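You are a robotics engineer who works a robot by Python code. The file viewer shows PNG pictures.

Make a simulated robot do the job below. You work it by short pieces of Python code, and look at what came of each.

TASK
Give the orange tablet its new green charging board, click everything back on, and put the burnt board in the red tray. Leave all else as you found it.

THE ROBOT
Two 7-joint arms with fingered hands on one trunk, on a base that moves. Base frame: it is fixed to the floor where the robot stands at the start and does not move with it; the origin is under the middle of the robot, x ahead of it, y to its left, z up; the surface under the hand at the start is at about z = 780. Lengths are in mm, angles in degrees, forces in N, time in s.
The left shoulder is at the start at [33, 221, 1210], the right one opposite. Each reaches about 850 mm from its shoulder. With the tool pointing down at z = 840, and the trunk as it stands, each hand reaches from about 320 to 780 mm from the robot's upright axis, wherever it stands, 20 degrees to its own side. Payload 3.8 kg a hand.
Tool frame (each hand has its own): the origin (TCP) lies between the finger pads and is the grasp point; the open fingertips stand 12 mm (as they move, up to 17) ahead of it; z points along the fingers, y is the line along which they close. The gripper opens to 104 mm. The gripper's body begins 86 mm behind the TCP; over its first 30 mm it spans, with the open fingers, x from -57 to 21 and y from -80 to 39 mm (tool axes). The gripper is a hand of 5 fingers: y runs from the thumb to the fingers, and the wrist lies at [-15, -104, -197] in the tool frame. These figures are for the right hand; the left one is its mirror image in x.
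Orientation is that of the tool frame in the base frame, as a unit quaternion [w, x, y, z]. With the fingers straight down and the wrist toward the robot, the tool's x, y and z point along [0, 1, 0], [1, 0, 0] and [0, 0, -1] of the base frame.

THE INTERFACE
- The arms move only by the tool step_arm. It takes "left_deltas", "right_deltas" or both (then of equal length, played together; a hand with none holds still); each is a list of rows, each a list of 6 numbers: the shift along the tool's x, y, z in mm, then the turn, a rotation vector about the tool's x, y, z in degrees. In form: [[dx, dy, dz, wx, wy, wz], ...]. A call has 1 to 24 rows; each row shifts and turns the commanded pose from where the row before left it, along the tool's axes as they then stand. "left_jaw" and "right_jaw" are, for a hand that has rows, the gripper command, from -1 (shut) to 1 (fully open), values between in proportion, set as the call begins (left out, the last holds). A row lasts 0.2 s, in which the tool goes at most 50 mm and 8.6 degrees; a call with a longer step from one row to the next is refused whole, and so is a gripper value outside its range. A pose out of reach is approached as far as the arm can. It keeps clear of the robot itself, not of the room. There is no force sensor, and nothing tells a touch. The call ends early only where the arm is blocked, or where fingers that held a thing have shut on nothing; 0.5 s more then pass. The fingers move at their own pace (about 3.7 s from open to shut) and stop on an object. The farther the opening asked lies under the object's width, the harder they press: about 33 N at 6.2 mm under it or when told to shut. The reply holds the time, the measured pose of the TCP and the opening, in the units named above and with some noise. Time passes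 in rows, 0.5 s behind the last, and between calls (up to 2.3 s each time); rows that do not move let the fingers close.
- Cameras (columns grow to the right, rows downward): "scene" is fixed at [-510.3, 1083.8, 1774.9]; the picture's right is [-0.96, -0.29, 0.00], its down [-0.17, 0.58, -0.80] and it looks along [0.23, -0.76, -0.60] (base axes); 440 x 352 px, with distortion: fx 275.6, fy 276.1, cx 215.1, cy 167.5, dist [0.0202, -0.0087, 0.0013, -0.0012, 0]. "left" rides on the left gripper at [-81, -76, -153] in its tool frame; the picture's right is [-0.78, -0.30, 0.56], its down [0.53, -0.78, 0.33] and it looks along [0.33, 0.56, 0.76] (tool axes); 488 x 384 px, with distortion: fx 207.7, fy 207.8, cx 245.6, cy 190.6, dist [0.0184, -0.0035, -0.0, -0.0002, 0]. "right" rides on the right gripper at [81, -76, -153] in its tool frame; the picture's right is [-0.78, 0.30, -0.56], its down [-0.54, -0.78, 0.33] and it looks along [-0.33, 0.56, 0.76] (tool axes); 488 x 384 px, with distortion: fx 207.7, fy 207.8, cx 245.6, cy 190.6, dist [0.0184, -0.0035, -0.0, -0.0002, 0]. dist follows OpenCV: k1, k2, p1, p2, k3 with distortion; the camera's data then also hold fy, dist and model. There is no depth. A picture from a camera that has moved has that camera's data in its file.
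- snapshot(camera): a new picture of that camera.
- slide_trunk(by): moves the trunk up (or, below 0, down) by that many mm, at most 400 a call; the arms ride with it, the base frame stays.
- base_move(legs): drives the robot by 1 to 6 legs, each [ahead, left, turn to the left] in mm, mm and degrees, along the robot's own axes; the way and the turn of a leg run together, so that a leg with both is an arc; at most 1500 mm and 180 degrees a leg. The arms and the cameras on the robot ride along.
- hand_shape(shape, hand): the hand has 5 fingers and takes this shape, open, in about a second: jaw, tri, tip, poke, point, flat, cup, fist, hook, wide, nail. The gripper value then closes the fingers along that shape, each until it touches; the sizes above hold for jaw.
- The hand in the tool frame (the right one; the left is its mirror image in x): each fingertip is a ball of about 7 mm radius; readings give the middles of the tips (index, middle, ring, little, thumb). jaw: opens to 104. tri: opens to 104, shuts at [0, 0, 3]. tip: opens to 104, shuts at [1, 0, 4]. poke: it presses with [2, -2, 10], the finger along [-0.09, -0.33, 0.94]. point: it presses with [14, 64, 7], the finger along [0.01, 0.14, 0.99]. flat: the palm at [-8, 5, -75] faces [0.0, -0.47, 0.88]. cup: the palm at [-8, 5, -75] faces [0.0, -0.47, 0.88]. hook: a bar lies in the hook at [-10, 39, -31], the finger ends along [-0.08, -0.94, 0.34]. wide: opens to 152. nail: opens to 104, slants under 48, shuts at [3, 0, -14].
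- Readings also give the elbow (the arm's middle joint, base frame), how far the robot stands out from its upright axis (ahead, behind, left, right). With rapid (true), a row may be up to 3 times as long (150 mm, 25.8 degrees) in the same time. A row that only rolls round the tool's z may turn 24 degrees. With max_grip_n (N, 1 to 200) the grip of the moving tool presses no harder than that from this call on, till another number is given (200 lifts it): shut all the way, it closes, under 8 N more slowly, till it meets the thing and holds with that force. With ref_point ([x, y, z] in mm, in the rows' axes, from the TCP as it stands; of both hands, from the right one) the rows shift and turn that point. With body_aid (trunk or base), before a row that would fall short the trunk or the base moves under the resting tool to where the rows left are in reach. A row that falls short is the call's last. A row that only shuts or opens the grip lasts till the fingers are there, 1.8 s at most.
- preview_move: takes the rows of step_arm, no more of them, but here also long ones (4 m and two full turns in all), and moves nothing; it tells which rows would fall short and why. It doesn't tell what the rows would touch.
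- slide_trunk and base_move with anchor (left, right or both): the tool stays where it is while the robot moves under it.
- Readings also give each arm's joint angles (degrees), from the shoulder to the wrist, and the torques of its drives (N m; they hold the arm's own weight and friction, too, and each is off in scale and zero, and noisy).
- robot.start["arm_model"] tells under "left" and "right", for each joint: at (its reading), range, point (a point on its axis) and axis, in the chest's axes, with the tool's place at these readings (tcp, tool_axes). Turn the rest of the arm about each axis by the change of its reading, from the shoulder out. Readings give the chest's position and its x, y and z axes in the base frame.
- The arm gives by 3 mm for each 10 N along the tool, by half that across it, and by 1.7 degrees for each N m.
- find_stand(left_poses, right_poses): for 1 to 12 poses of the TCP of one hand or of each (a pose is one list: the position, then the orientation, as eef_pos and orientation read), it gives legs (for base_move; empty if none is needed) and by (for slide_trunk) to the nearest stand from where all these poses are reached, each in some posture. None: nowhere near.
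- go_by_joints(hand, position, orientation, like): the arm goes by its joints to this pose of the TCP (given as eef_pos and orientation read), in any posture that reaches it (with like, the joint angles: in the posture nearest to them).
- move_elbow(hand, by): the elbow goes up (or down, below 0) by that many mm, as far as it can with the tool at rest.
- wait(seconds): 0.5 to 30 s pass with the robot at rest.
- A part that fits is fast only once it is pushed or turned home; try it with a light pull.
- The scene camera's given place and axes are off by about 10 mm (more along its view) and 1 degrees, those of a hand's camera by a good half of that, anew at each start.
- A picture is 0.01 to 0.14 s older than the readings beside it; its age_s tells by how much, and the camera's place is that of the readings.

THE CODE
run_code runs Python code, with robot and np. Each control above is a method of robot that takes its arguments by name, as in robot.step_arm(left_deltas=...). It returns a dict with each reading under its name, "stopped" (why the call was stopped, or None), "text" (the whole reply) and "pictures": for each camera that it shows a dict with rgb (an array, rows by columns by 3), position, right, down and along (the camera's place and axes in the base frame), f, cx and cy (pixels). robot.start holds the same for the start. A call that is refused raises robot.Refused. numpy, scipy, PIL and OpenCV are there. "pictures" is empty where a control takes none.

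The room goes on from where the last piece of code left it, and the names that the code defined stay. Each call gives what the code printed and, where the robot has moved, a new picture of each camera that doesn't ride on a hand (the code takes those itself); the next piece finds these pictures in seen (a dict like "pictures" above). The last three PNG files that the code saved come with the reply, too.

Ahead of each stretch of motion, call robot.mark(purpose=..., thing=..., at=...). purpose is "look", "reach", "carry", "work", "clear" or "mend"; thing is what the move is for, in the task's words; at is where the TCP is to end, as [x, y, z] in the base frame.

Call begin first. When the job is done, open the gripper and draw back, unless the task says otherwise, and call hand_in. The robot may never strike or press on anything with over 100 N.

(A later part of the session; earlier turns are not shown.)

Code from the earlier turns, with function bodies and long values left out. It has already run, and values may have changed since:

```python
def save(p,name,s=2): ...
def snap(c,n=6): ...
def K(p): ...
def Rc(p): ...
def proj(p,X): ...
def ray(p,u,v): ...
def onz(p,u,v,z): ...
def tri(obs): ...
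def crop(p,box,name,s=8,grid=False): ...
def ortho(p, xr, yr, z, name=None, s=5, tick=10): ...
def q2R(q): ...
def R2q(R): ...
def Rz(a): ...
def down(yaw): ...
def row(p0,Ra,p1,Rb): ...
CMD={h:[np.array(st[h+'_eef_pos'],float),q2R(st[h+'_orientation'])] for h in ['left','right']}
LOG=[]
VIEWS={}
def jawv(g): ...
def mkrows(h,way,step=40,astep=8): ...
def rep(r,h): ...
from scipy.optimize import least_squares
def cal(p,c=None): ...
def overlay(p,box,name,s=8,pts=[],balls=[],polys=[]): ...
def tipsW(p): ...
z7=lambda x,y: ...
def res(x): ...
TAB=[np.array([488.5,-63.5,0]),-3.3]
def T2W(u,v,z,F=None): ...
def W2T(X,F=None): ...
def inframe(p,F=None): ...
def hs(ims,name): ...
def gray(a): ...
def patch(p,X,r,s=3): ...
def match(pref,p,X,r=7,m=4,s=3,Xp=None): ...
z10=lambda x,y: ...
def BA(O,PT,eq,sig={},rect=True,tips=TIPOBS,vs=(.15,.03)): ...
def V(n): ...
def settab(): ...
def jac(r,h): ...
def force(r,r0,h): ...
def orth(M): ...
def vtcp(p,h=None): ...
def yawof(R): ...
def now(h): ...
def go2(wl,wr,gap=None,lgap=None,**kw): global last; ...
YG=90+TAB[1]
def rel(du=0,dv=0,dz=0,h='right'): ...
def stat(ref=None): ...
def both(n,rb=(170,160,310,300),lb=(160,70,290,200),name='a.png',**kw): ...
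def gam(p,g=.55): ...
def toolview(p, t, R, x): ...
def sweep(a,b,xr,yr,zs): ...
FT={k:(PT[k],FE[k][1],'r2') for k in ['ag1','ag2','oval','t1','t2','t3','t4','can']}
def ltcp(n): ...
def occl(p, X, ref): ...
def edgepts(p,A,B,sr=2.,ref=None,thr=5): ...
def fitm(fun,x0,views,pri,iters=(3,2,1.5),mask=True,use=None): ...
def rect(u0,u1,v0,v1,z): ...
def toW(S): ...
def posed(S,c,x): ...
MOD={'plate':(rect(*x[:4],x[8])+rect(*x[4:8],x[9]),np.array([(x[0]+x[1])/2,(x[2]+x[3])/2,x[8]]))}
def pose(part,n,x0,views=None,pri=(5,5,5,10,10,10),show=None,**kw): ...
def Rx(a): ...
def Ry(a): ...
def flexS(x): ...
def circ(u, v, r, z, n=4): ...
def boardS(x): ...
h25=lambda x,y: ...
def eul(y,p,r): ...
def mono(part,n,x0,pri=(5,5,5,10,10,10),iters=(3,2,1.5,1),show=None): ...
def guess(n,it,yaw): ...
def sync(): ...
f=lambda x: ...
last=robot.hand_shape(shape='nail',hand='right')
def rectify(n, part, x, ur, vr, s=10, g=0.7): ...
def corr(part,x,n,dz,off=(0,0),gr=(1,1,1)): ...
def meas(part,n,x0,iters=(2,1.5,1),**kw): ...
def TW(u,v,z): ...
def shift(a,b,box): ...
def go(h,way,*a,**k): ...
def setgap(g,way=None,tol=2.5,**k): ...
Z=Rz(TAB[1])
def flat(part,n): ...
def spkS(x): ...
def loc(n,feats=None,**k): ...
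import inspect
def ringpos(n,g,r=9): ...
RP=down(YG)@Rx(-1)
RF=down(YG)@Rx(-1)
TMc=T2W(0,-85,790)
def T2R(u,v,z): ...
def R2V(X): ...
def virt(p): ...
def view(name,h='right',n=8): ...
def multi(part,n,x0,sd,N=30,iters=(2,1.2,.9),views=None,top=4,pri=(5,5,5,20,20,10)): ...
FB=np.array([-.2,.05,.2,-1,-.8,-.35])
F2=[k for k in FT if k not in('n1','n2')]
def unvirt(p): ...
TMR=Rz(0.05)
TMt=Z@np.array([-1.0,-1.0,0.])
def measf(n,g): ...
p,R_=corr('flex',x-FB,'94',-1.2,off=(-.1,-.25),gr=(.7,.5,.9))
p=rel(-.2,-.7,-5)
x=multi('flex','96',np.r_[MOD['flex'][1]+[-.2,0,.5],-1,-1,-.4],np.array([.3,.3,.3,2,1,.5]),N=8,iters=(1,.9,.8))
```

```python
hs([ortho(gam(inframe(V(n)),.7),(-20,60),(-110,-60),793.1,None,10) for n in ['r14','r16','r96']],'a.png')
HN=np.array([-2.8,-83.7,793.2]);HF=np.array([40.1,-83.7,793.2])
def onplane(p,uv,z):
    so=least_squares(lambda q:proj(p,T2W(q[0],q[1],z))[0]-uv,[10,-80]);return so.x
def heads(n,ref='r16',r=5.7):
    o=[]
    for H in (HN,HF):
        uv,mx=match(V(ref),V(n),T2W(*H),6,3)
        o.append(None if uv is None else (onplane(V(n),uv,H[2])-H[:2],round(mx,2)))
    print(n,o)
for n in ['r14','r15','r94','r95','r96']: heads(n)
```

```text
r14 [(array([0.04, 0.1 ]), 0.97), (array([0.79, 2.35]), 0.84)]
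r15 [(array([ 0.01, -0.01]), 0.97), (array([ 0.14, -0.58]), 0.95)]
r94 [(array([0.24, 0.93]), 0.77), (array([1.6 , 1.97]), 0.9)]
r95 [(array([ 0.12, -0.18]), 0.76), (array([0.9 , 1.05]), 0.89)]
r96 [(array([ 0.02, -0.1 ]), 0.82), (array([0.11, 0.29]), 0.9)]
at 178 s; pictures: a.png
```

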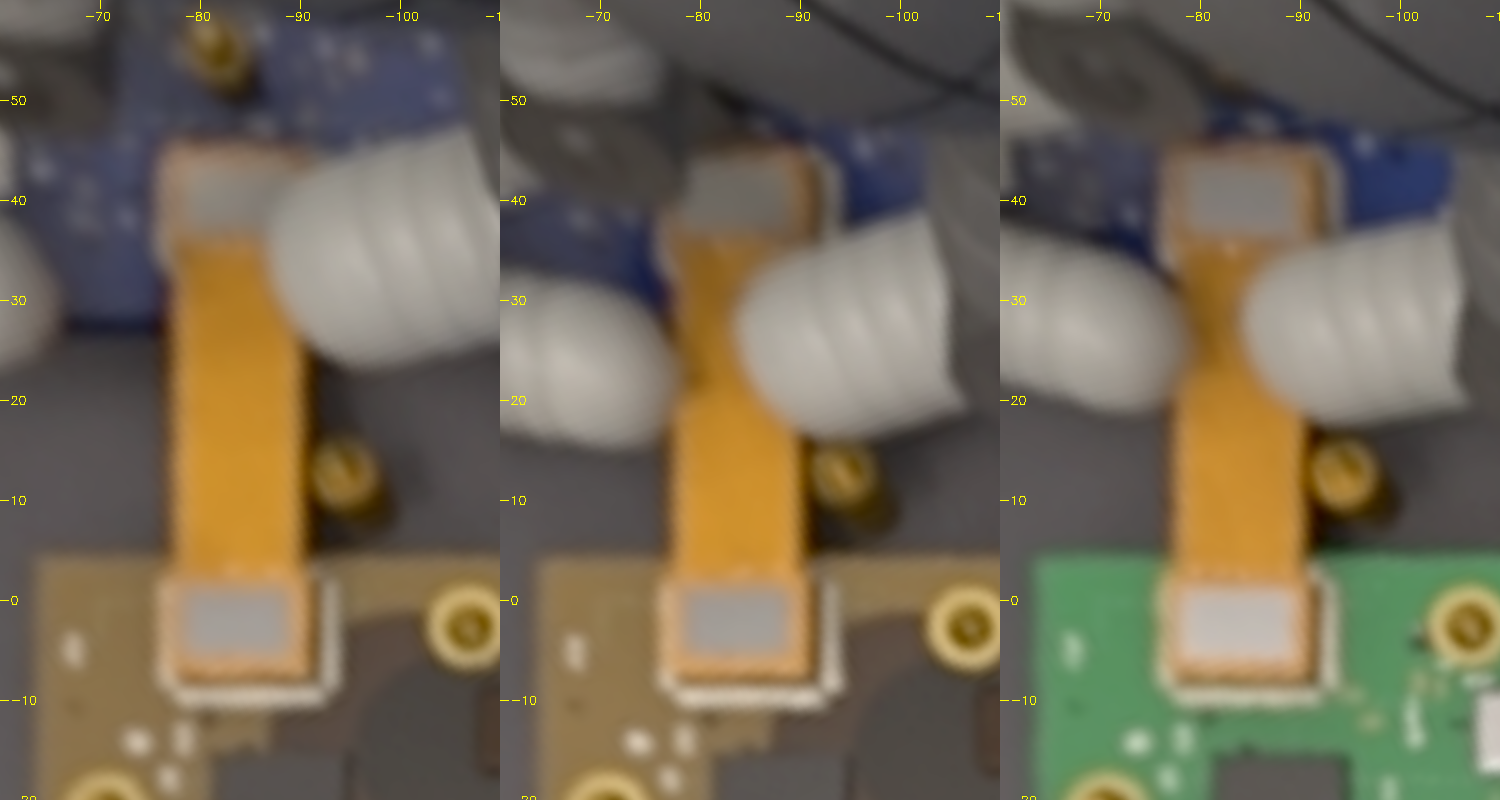

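```python
p=rel(.3,.7,6.4)
go('right',[(p,None,2.6),(p,None)]);stat()
x=measf('97',np.r_[MOD['flex'][1]+[-.2,0,.5],-1,-1,-.4]);heads('r97');heads('r97','r96')
```

```text
right t 178.5 pos [509.0, -152.4, 783.6] err [-1.   0.3  1.9] rot [-0.4 -0.6 -0.1] gap 5.3 tq [7.38, 10.76, 9.19, 3.63, 0.78, 0.22, 0.03] 
  T [ 25.66 -84.7  783.66] yaw 85.93 F (array([-0.6,  0.4, -1.6]), -1.3) tips [3.2, 9.8, -12.9] [3.3, -11.9, -15.5]
r97 shift [-1.73  1.53  0.02] rot [ 0.21 -0.04 -0.12] {'t2': 0.1, 't3': 0.0, 'yn': 0.1, 'ynt': 0.2, 'nlc': 0.1}
l97 shift [ 0.31  0.87 -1.84] rot [-0.08 -0.02 -0.01] {'t1': 0.1, 't2': 0.1, 't3': 0.1, 'yn': 0.2}
[ 25.21 -82.81 783.53] [ 27.63 -83.98 781.73]
  flat r97 [-0.22 -0.14] 0.16 0.1
  flat l97 [-0.53  0.58] 0.58 0.18
flex 97 pose [ 18.88 -83.75 793.13   0.17  -3.59  -2.08] sd [0.07 0.08 0.14 0.98 0.44 0.28] 0.22 126 | off home [ 0.19 -0.03  0.01] | in tool [ 7.44 -1.06 -8.75]
r97 [(array([ 0.19, -0.21]), 0.8), (array([ 0.57, -0.14]), 0.9)]
r97 [(array([ 0.2 , -0.09]), 0.99), (array([0.5 , 0.02]), 0.98)]
at 179 s; pictures: scene, b.png, a.png
```

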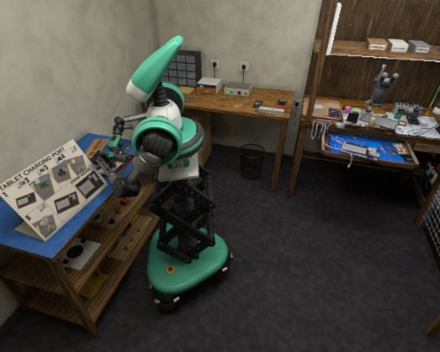

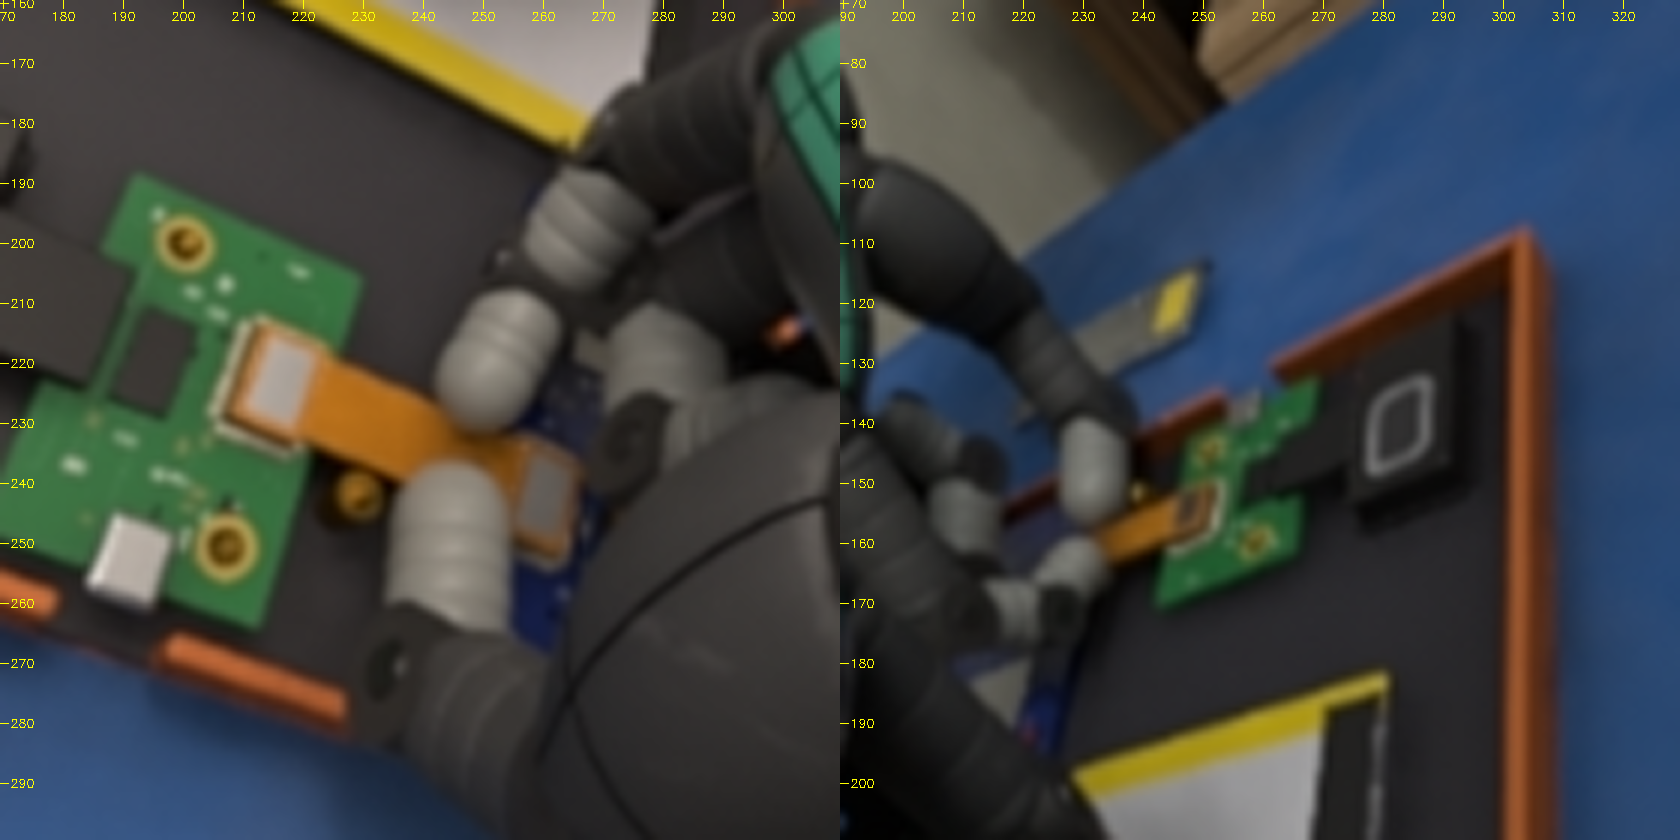

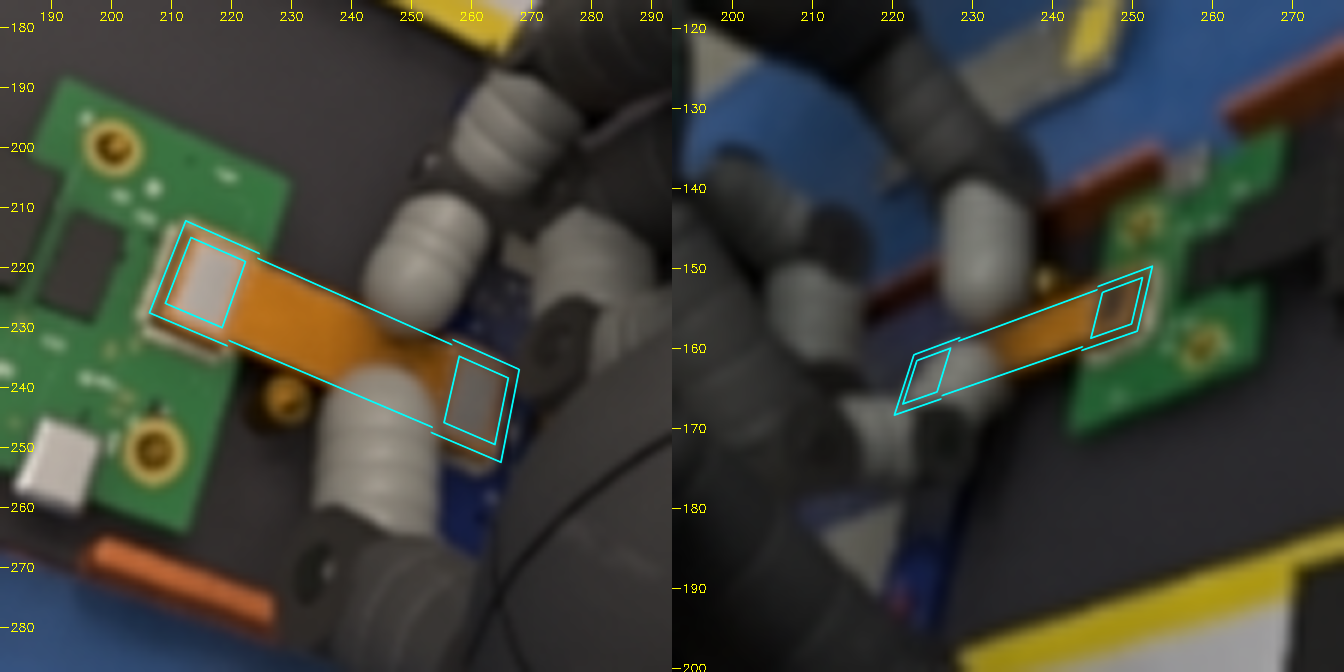

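```python
p=rel(0,0,1.1)
go('right',[(p,None,2.6)]);stat()
x=measf('98',np.r_[MOD['flex'][1]+[-.2,0,.5],-1,-1,-.4]);heads('r98');heads('r98','r96')
for a,b in [('r96','r97'),('r96','r98'),('r96','r95')]:
    print(a,b,'near head',shift(a,b,(211,215,223,231)),'far head',shift(a,b,(256,234,266,251)),'post',shift(a,b,(223,237,235,249)),'board',shift(a,b,(183,236,214,262)))
```

```text
right t 179.0 pos [510.1, -151.4, 783.0] err [0.1 1.3 0.2] rot [-0.4 -0.6 -0.1] gap 5.3 tq [8.2, 11.39, 9.71, 3.7, 1.01, 0.14, -0.01] 
  T [ 25.87 -84.88 783.45] yaw 85.9 F (array([-0.4,  0.9, -3.9]), -3.0) tips [3.2, 9.6, -12.8] [3.3, -11.9, -15.5]
r98 shift [-1.89  1.88  0.23] rot [ 0.19 -0.02 -0.11] {'t2': 0.1, 't3': 0.0, 'yn': 0.1, 'ynt': 0.2, 'nlc': 0.1}
l98 shift [ 0.28  0.78 -1.84] rot [-0.06 -0.03 -0.03] {'t1': 0.1, 't2': 0.1, 't3': 0.1, 'yn': 0.2}
[ 25.19 -82.59 783.52] [ 27.63 -83.98 782.83]
  flat r98 [-0.28 -0.09] 0.14 0.09
  flat l98 [-0.55  0.63] 0.52 0.2
flex 98 pose [ 18.88 -83.79 793.07  -1.54  -3.29  -1.87] sd [0.06 0.07 0.13 0.87 0.42 0.27] 0.14 120 | off home [ 0.19 -0.07 -0.05] | in tool [ 7.41 -1.31 -8.71]
r98 [(array([ 0.16, -0.19]), 0.79), (array([0.51, 0.12]), 0.9)]
r98 [(array([ 0.15, -0.14]), 0.99), (array([0.43, 0.06]), 0.98)]
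r96 r97 near head (array([-0.21,  0.1 ]), 0.986) far head (array([ 0.03, -0.04]), 0.963) post (array([-0.23,  0.04]), 0.992) board (array([-0.22, -0.08]), 0.997)
r96 r98 near head (array([-0.31,  0.28]), 0.985) far head (array([-0.08,  0.1 ]), 0.962) post (array([-0.31,  0.31]), 0.981) board (array([-0.36,  0.13]), 0.996)
r96 r95 near head (array([-0.57,  0.6 ]), 0.983) far head (array([-0.21,  0.34]), 0.966) post (array([-0.61,  0.39]), 0.979) board (array([-0.53,  0.18]), 0.993)
at 179 s; pictures: scene, b.png, a.png
```

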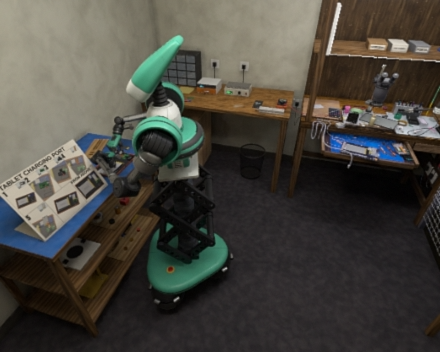

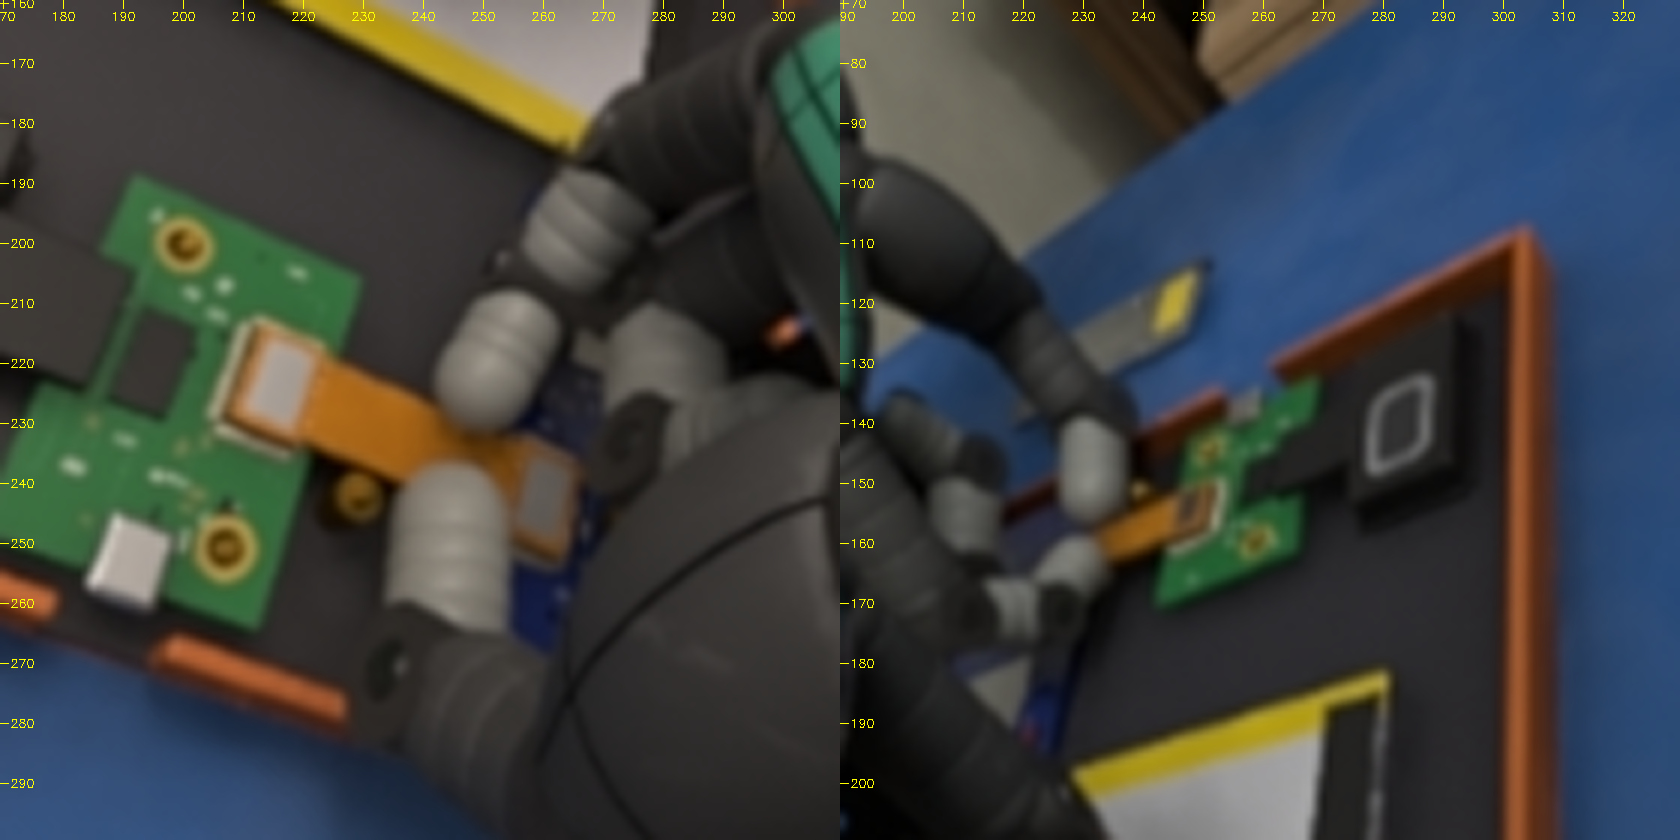

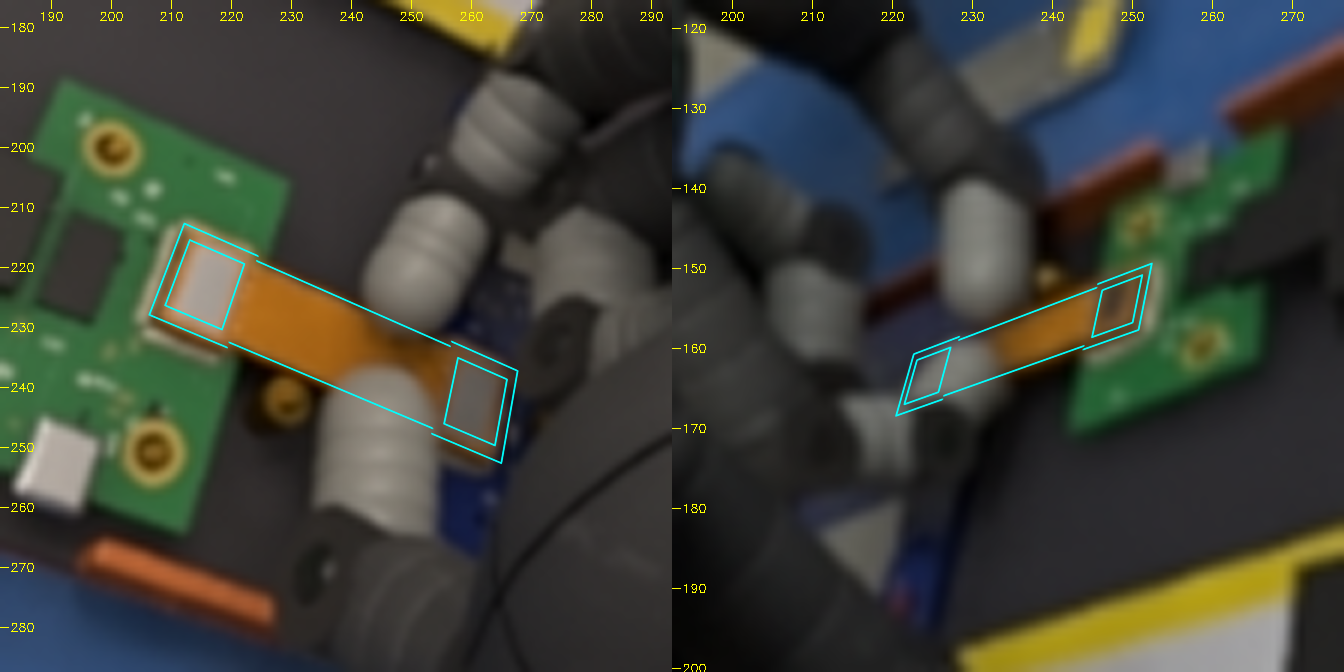

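```python
robot.mark(purpose='clear',thing='orange flex cable',at=[float(a) for a in T2R(26,-84,795)])
setgap(20,way=[(rel(0,-.6,-1.6),None)]);stat();print(last['right_finger_gap'])
go('right',[(rel(0,0,12),None,6)],quiet=True)
x=measf('99',np.r_[MOD['flex'][1]+[-.2,0,.2],-1,-1,-.4]);heads('r99');heads('r99','r14')
xp=mono('plate','l76',np.r_[56,-186,783.3,0,0,-2.7],pri=(3,3,.01,.01,.01,5),iters=(2.5,1.5,1,.9))
```

```text
T [ 26.19 -84.84 783.36] yaw 85.9 F (array([-0.3,  0.6, -1.1]), -0.5) tips [2.9, 18.0, -13.7] [3.5, -18.7, -15.1]
20.5
r99 shift [-0.45  2.15 -0.99] rot [ 0.18 -0.01 -0.13] {'t2': 0.1, 't3': 0.1, 'yn': 0.1, 'ynt': 0.2, 'nlc': 0.1}
l99 shift [ 0.13  1.01 -1.73] rot [-0.07 -0.03 -0.04] {'t1': 0.1, 't2': 0.1, 't3': 0.1, 'yn': 0.1}
[ 23.66 -83.25 794.11] [ 27.63 -84.58 793.23]
  flat r99 [-0.1  0. ] 0.17 0.1
  flat l99 [-0.46  0.54] 0.61 0.18
flex 99 pose [ 19.14 -83.59 792.81  -1.93  -2.13  -2.06] sd [0.07 0.06 0.11 0.8  0.41 0.26] 0.16 134 | off home [ 0.45  0.13 -0.31] | in tool [ 4.28 -0.73  1.85]
r99 [(array([0.34, 0.11]), 0.84), (array([0.84, 1.76]), 0.86)]
r99 [(array([0.32, 0.15]), 0.87), (array([ 0.18, -0.33]), 0.89)]
plate l76 mono [  58.92 -192.92  783.3    -0.     -0.     -3.96] sd [0.24 0.22 0.01 0.01 0.01 0.59] 0.14 73 in tool [ -7.72 231.29  73.09]
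at 181 s; pictures: scene, b.png, a.png
```

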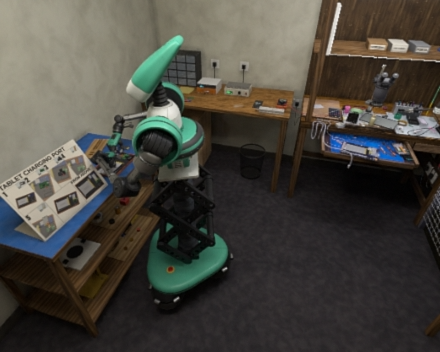

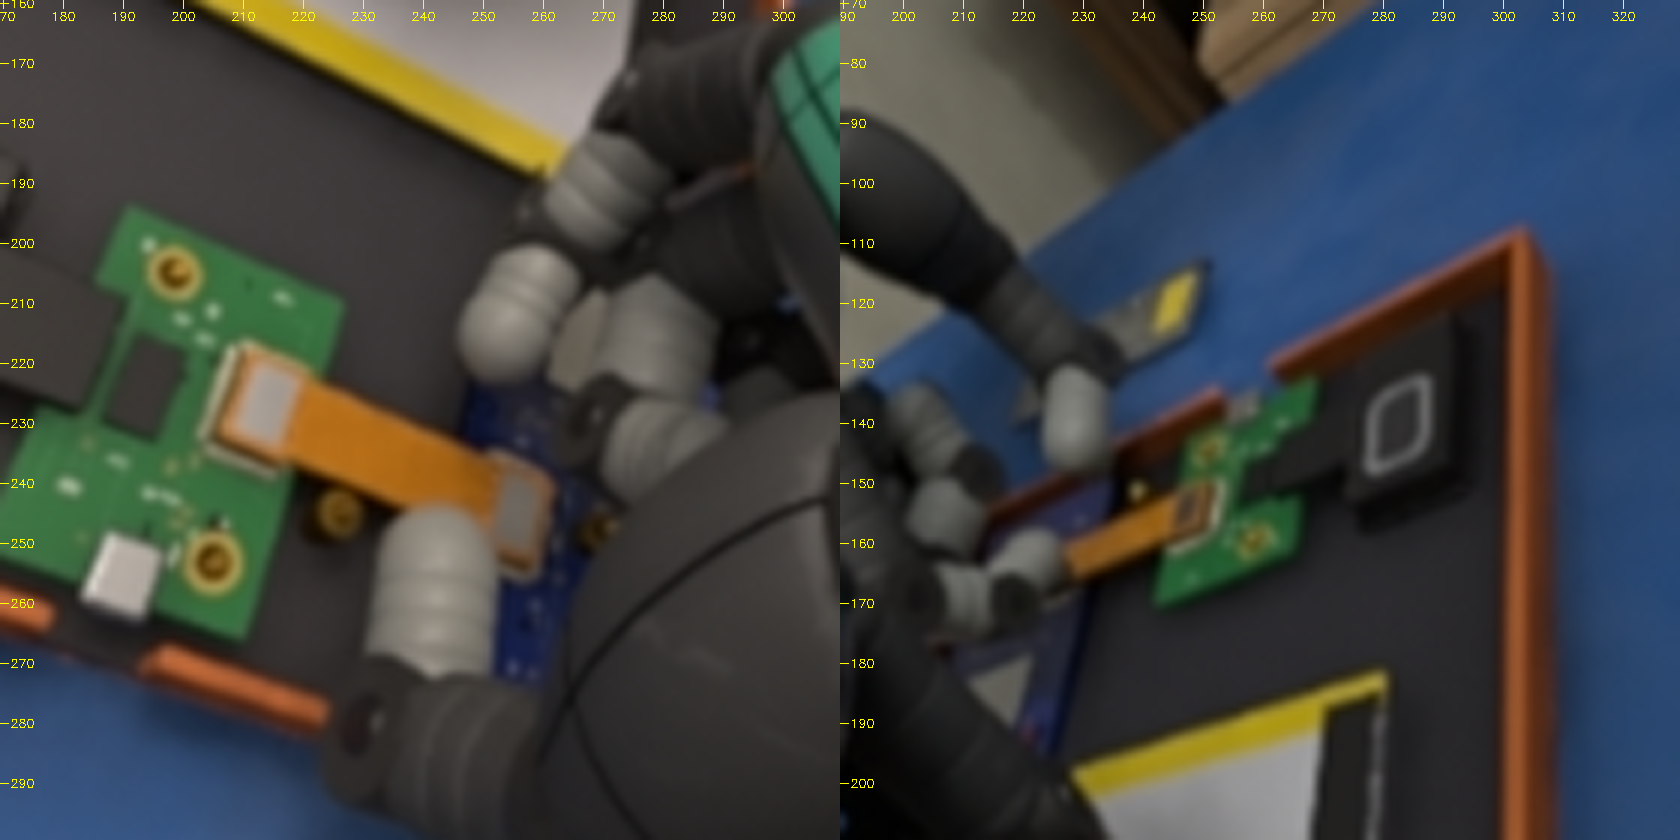

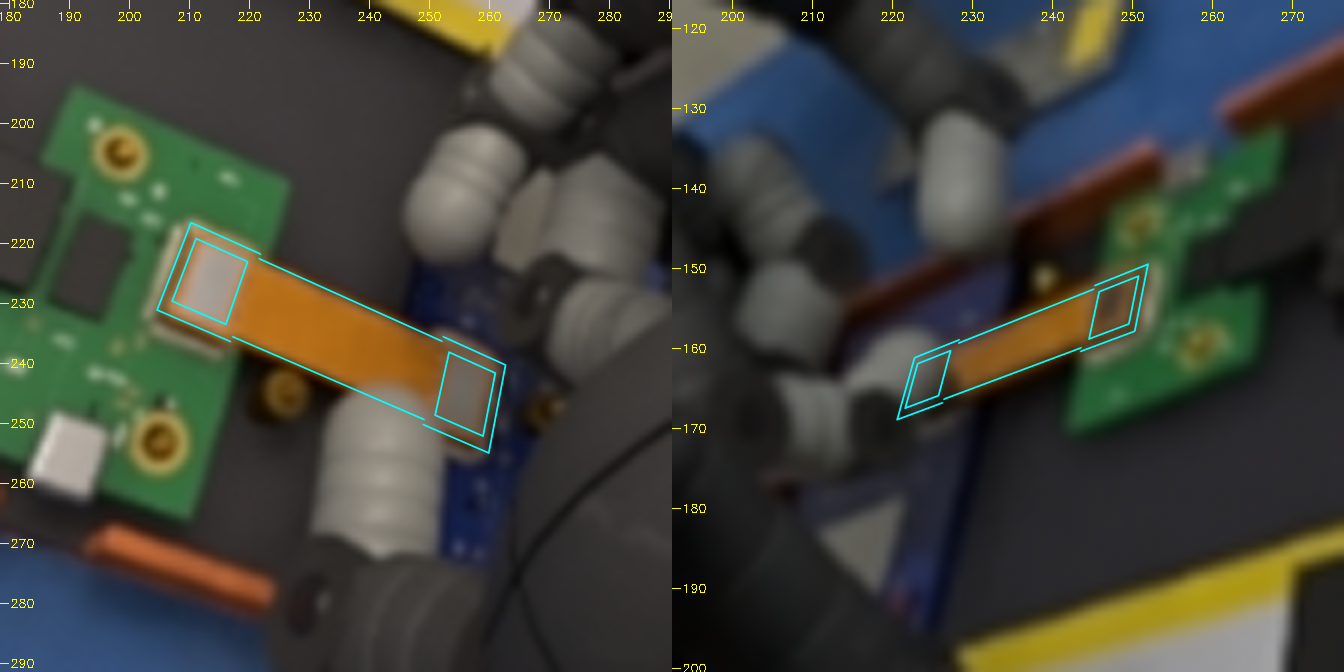

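```python
RPL=down(YG-3.3)@Rx(-1.5)
robot.mark(purpose='reach',thing='cover plate',at=[float(a) for a in T2W(55,-190,774)])
p=T2W(58,-191,781)
go('right',[(T2W(45,-145,794),RPL,25),(T2W(57,-187,788),None,22),(p,None,8),(p,None)],gap=43);Rfree=last;stat()
both('100',lb=(170,50,310,190),name='b.png');loc('r100',list(FT));loc('l100');print(W2T(ltcp('r100')[0]),W2T(R2V(CMD['right'][0])))
x=multi('plate','100',np.r_[58.5,-190,784,0,0,-3.5],np.array([1,1.5,1,.3,.3,.5]),N=10,iters=(3,2,1.2,.9),pri=(5,5,5,2,2,5))
x=pose('plate','100',x,iters=(1.2,.9),show='a.png')
hs([ortho(gam(inframe(V(n)),.7),(-20,60),(-110,-60),793.1,None,10) for n in ['l12','l100']],'c.png')
heads('l100','l12')
```

```text
right t 184.9 pos [532.6, -261.6, 782.6] err [-1.6 -1.   1.6] rot [-0.  -0.3  0.1] gap 42.2 tq [9.9, 9.65, 7.81, 2.38, 0.36, -0.22, 0.0] 
  T [  56.32 -192.12  783.77] yaw 169.26 F (array([-0., -0., -0.]), 0.0) tips [1.3, 28.5, -13.9] [0.3, -29.0, -15.3]
r100 shift [-0.83 -0.42  0.19] rot [-0.12  0.01  0.08] {'yn': 0.4, 'ynt': 0.6}
l100 shift [ 0.18  1.11 -1.82] rot [-0.08 -0.03 -0.04] {'t1': 0.1, 't2': 0.1, 't3': 0.2, 'yn': 0.1}
[  56.01 -191.67  783.97] [  58.91 -190.05  781.  ]
(143, 0.08, array([  57.41, -186.14,  784.48,   -0.02,   -0.12,   -2.55]))
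(143, 0.1, array([  57.5 , -186.2 ,  784.52,   -0.39,   -0.01,   -2.5 ]))
(147, 0.11, array([  57.66, -187.56,  785.43,   -7.68,    0.16,   -2.45]))
(146, 0.11, array([  57.65, -187.49,  785.38,   -7.28,    0.18,   -2.41]))
plate 100 pose [  57.47 -186.18  784.51   -0.24   -0.07   -2.52] sd [0.09 0.13 0.13 0.73 0.23 0.13] 0.09 144 | off home [  32.56 -102.36   -9.65] | in tool [-5.63 -0.51 -0.78]
l100 [(array([-0.29,  0.48]), 0.91), (array([-0.25, -0.55]), 0.95)]
at 185 s; pictures: scene, b.png, a.png, c.png
```

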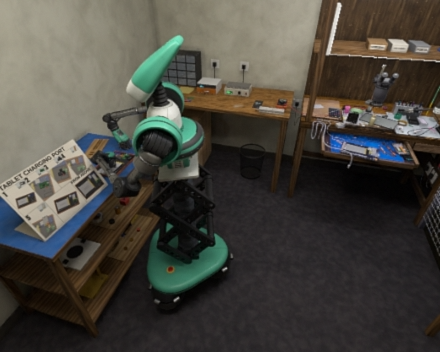

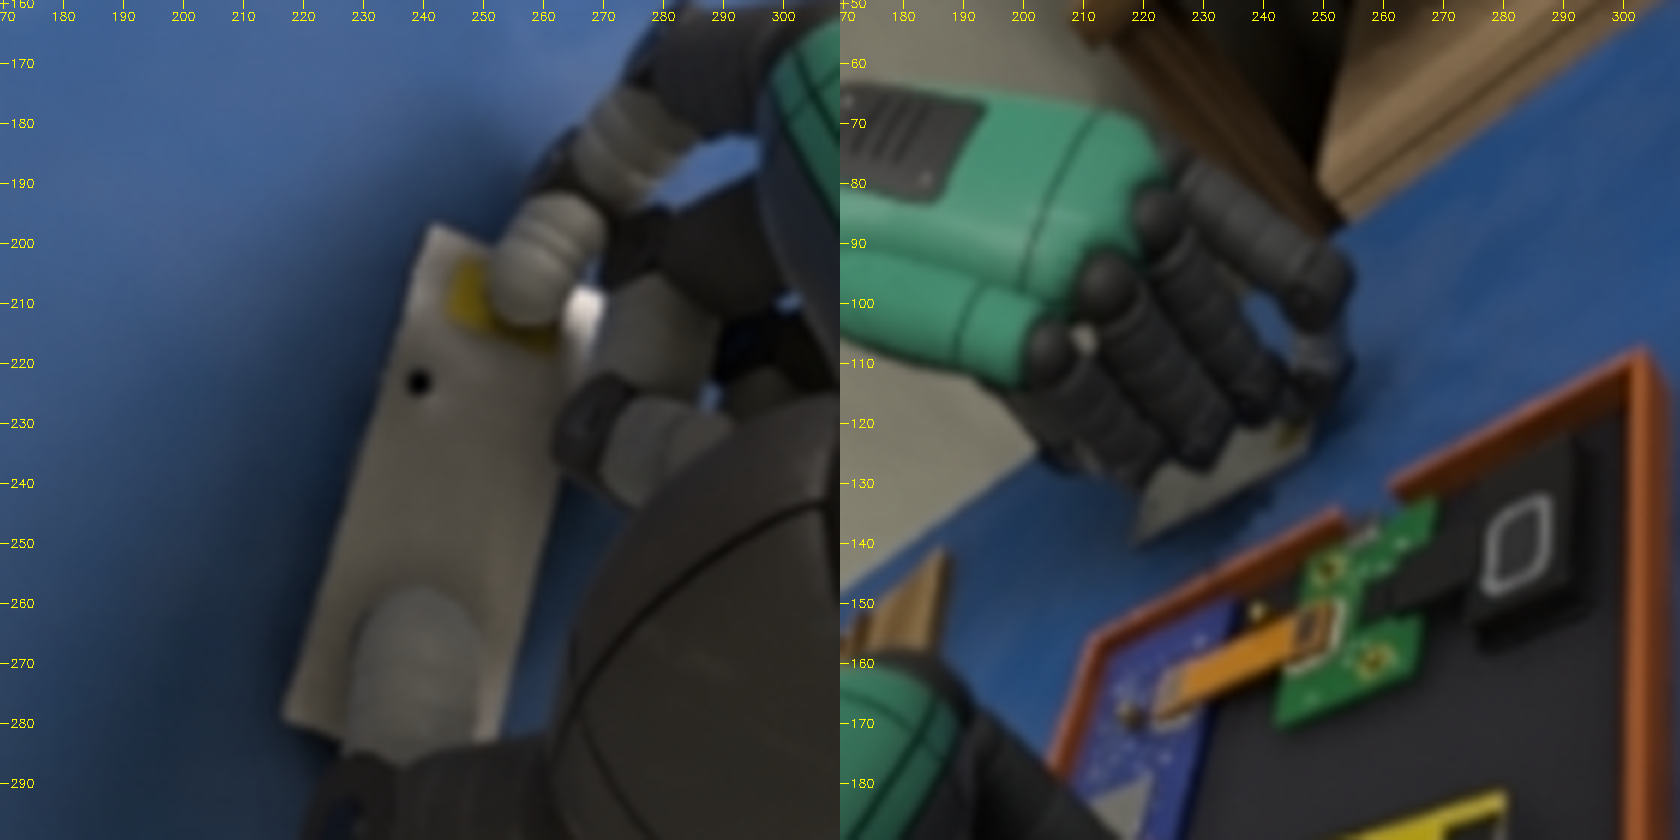

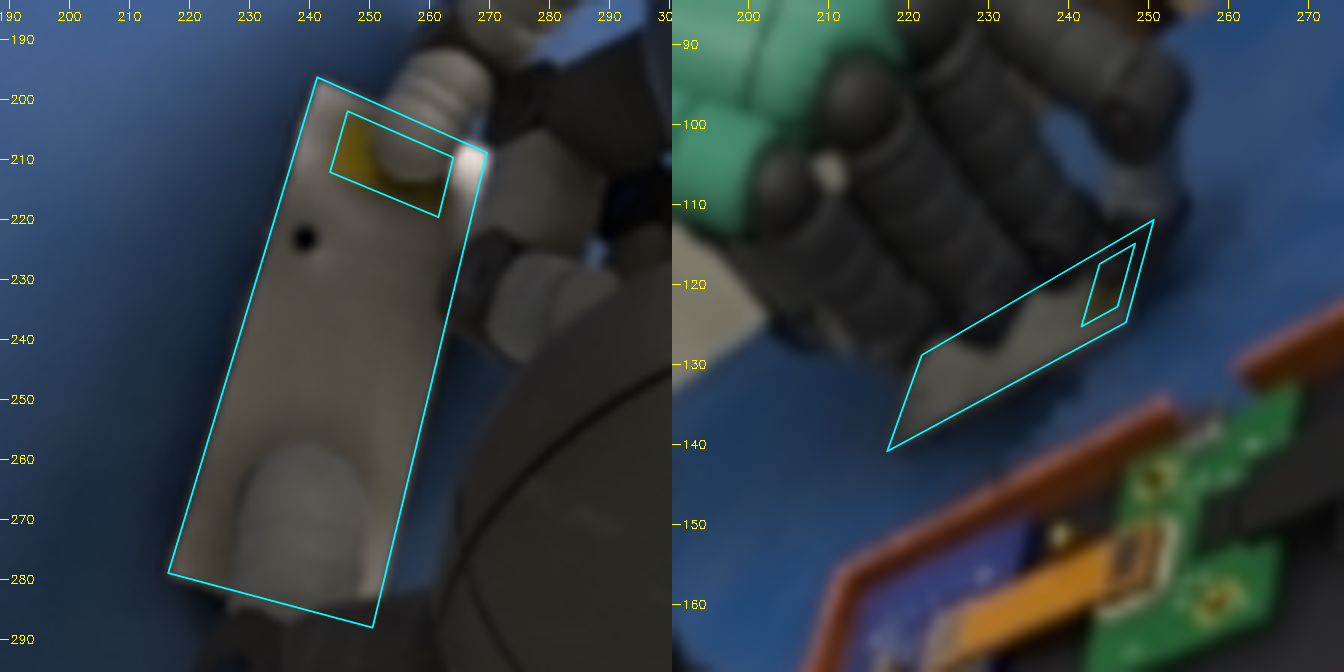

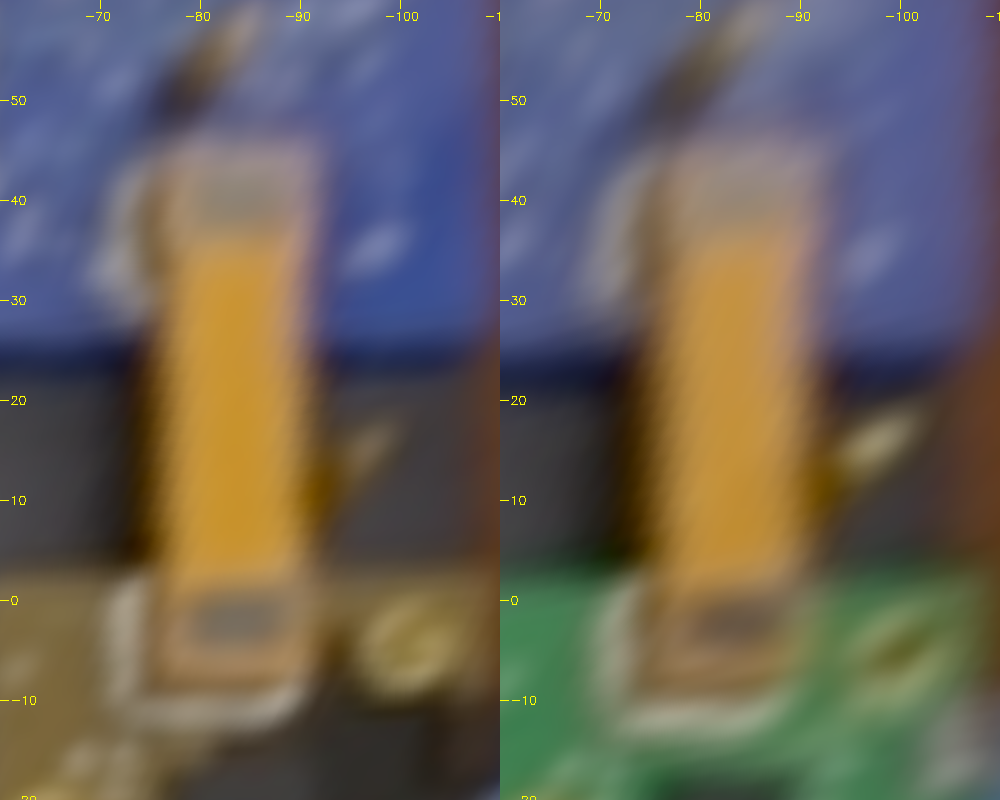

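```python
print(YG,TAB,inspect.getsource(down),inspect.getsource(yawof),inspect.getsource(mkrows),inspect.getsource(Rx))
print(RPL,CMD['right'],RF,RP)
print(last['right_joint angles'] if 'right_joint angles' in last else [k for k in last])
print([l.get('right_joint angles') for l in LOG[-4:]])
```

```text
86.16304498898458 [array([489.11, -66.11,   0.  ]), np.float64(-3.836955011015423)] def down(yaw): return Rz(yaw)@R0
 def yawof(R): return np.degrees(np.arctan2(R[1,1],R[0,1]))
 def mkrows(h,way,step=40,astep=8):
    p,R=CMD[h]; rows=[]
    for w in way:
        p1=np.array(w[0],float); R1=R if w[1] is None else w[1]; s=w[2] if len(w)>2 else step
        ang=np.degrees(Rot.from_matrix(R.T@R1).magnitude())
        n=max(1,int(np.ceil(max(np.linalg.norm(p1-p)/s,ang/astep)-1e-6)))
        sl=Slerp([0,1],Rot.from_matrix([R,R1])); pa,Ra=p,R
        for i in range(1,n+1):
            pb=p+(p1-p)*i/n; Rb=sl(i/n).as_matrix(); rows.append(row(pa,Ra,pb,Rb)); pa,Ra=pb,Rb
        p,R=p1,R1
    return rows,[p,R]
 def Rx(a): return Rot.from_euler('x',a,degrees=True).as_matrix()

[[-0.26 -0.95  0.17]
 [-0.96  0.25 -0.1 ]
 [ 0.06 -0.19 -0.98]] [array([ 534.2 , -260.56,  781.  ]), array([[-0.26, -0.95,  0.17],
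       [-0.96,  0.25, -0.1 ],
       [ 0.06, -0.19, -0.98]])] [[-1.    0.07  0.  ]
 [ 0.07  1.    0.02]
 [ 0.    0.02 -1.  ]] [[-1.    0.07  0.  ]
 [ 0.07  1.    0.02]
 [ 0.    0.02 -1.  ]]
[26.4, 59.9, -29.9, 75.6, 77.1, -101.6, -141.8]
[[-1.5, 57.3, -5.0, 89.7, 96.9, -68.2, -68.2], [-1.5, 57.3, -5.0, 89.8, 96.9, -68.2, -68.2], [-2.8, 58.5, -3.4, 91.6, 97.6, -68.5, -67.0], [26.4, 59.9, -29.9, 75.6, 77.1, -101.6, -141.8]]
at 185 s; pictures: none, as the robot has not moved
```

```python
R0=np.array([[0,1,0],[1,0,0],[0,0,-1.]])
def down(yaw): return Rz(yaw)@np.array([[0,1,0],[1,0,0],[0,0,-1.]])
RPL=down(YG-2.5)@Rx(-1.5);print(RPL)
assert np.allclose(down(YG)@Rx(-1),RF)
xp=x.copy()
robot.mark(purpose='mend',thing='cover plate',at=[float(a) for a in T2R(57,-187,781)])
p=T2R(57.5,-187.3,781)
go('right',[(p,RPL),(p,None)]);Rfree=last;stat()
both('101',lb=(170,50,310,190),name='b.png');loc('r101',list(FT));loc('l101');print(W2T(ltcp('r101')[0]),W2T(R2V(CMD['right'][0])))
x=pose('plate','101',xp,iters=(3,2,1.2,.9),show='a.png')
```

```text
[[-0.99  0.11  0.  ]
 [ 0.11  0.99  0.03]
 [ 0.    0.03 -1.  ]]
right t 187.6 pos [531.1, -256.0, 781.6] err [-1.9  1.7  0.6] rot [ 0.1 -0.4  0.1] gap 42.9 tq [6.99, 12.14, 8.71, 1.65, 0.67, -0.1, -0.06] 
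  T [  54.8 -188.2  783.8] yaw 87.48 F (array([-0., -0., -0.]), 0.0) tips [1.1, 28.7, -14.0] [0.3, -29.0, -15.3]
r101 shift [-2.45  1.58 -0.94] rot [-0.02  0.08 -0.28] {'t2': 0.2, 't3': 0.1, 't4': 0.1, 'can': 0.3, 'yn': 0.1, 'yf': 0.2, 'ynt': 0.1}
l101 shift [ 0.09  0.96 -1.83] rot [-0.08 -0.03 -0.04] {'t1': 0.1, 't2': 0.1, 't3': 0.2, 'yn': 0.1}
[  52.87 -185.71  782.62] [  57.5 -187.3  781. ]
plate 101 pose [  56.4  -185.23  785.24   -0.25   -0.2    -3.09] sd [0.07 0.06 0.1  0.23 0.29 0.17] 0.1 177 | off home [  31.49 -101.41   -8.91] | in tool [-3.51  0.72 -2.6 ]
at 188 s; pictures: scene, b.png, a.png
```

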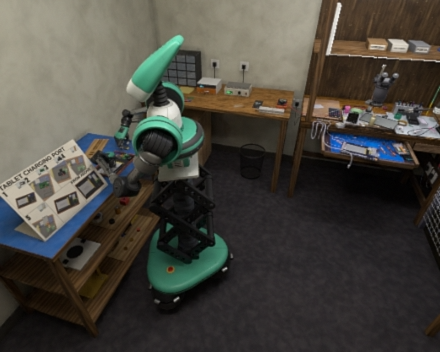

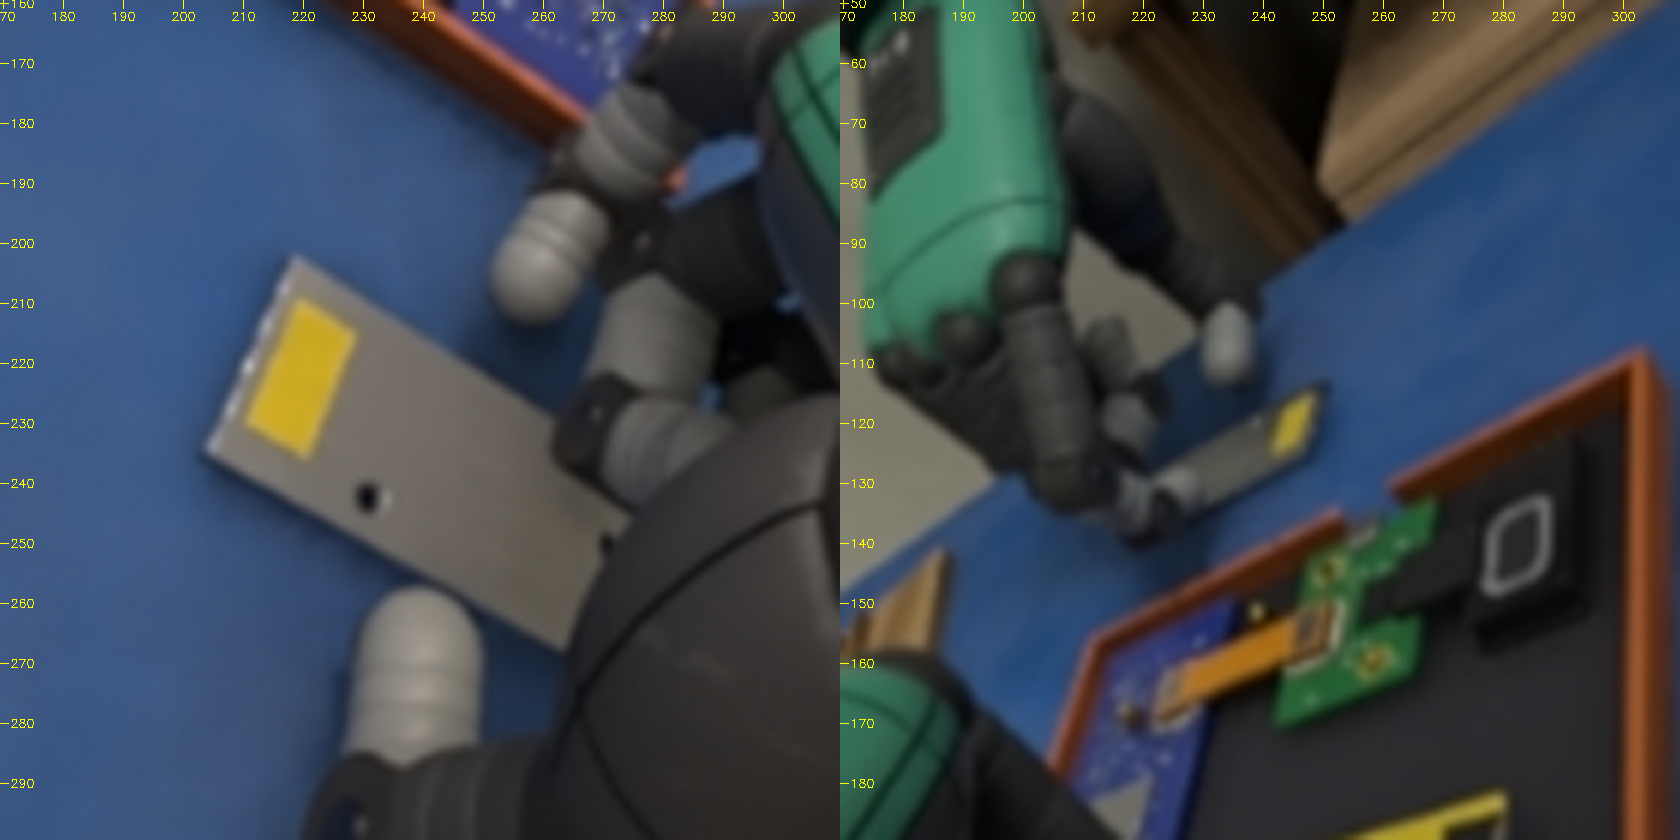

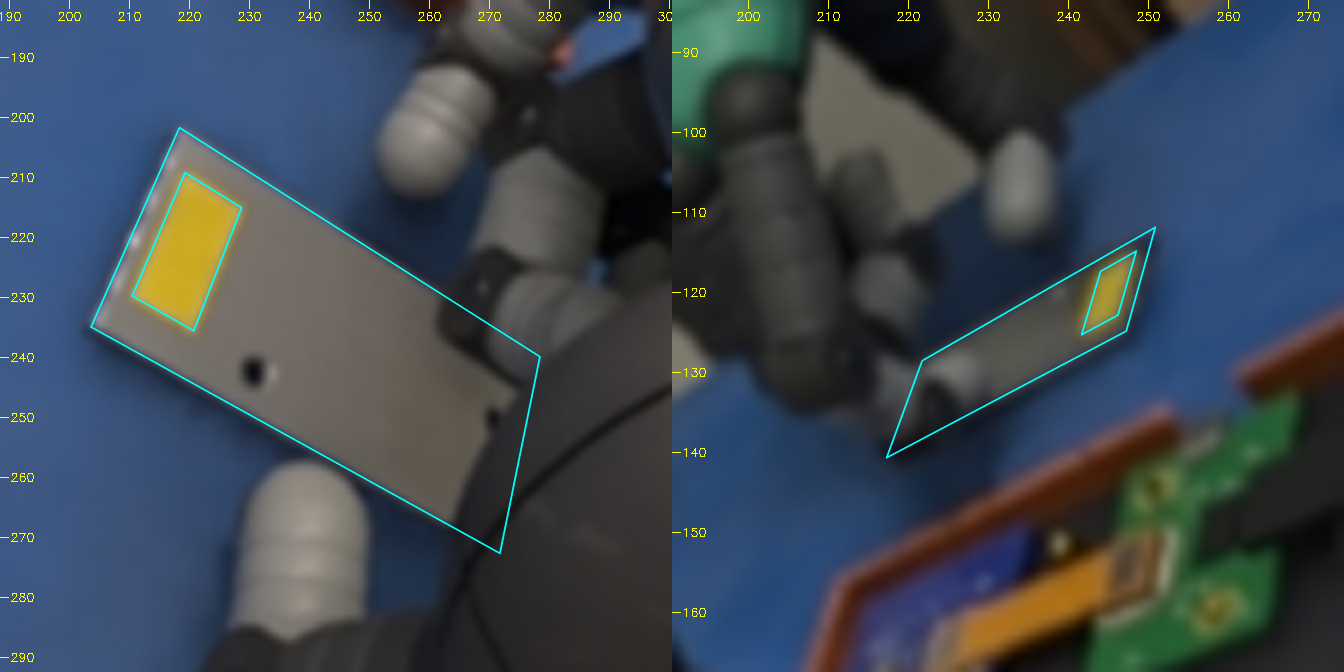

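```python
xp=x.copy()
robot.mark(purpose='reach',thing='cover plate',at=[float(a) for a in T2R(55,-186,774)])
p=rel(1.0,.4,-9.8)
go('right',[(p,None,5),(p,None)]);stat()
both('102',lb=(170,50,310,190),name='b.png');loc('r102',list(FT),verbose=False);loc('l102',verbose=False);print(W2T(ltcp('r102')[0]),W2T(R2V(CMD['right'][0])))
x=pose('plate','102',xp,iters=(2,1.2,.9),show='a.png')
```

```text
right t 188.3 pos [532.3, -255.9, 774.7] err [-1.7  1.5  3.5] rot [-0.3 -0.4  0.3] gap 42.9 tq [5.95, 12.59, 8.82, 2.48, 0.63, 0.09, 0.04] 
  T [  57.37 -185.24  773.97] yaw 87.63 F (array([-0.5, -0.3,  0.6]), 0.1) tips [1.1, 28.7, -14.0] [0.3, -29.0, -15.3]
[  54.33 -184.84  774.03] [  58.5 -186.9  771.2]
plate 102 pose [  56.33 -185.49  785.42   -0.3    -0.64   -3.32] sd [0.07 0.07 0.11 0.21 0.3  0.18] 0.12 174 | off home [  31.42 -101.67   -8.73] | in tool [ -2.04  -0.26 -11.4 ]
at 188 s; pictures: scene, b.png, a.png
```

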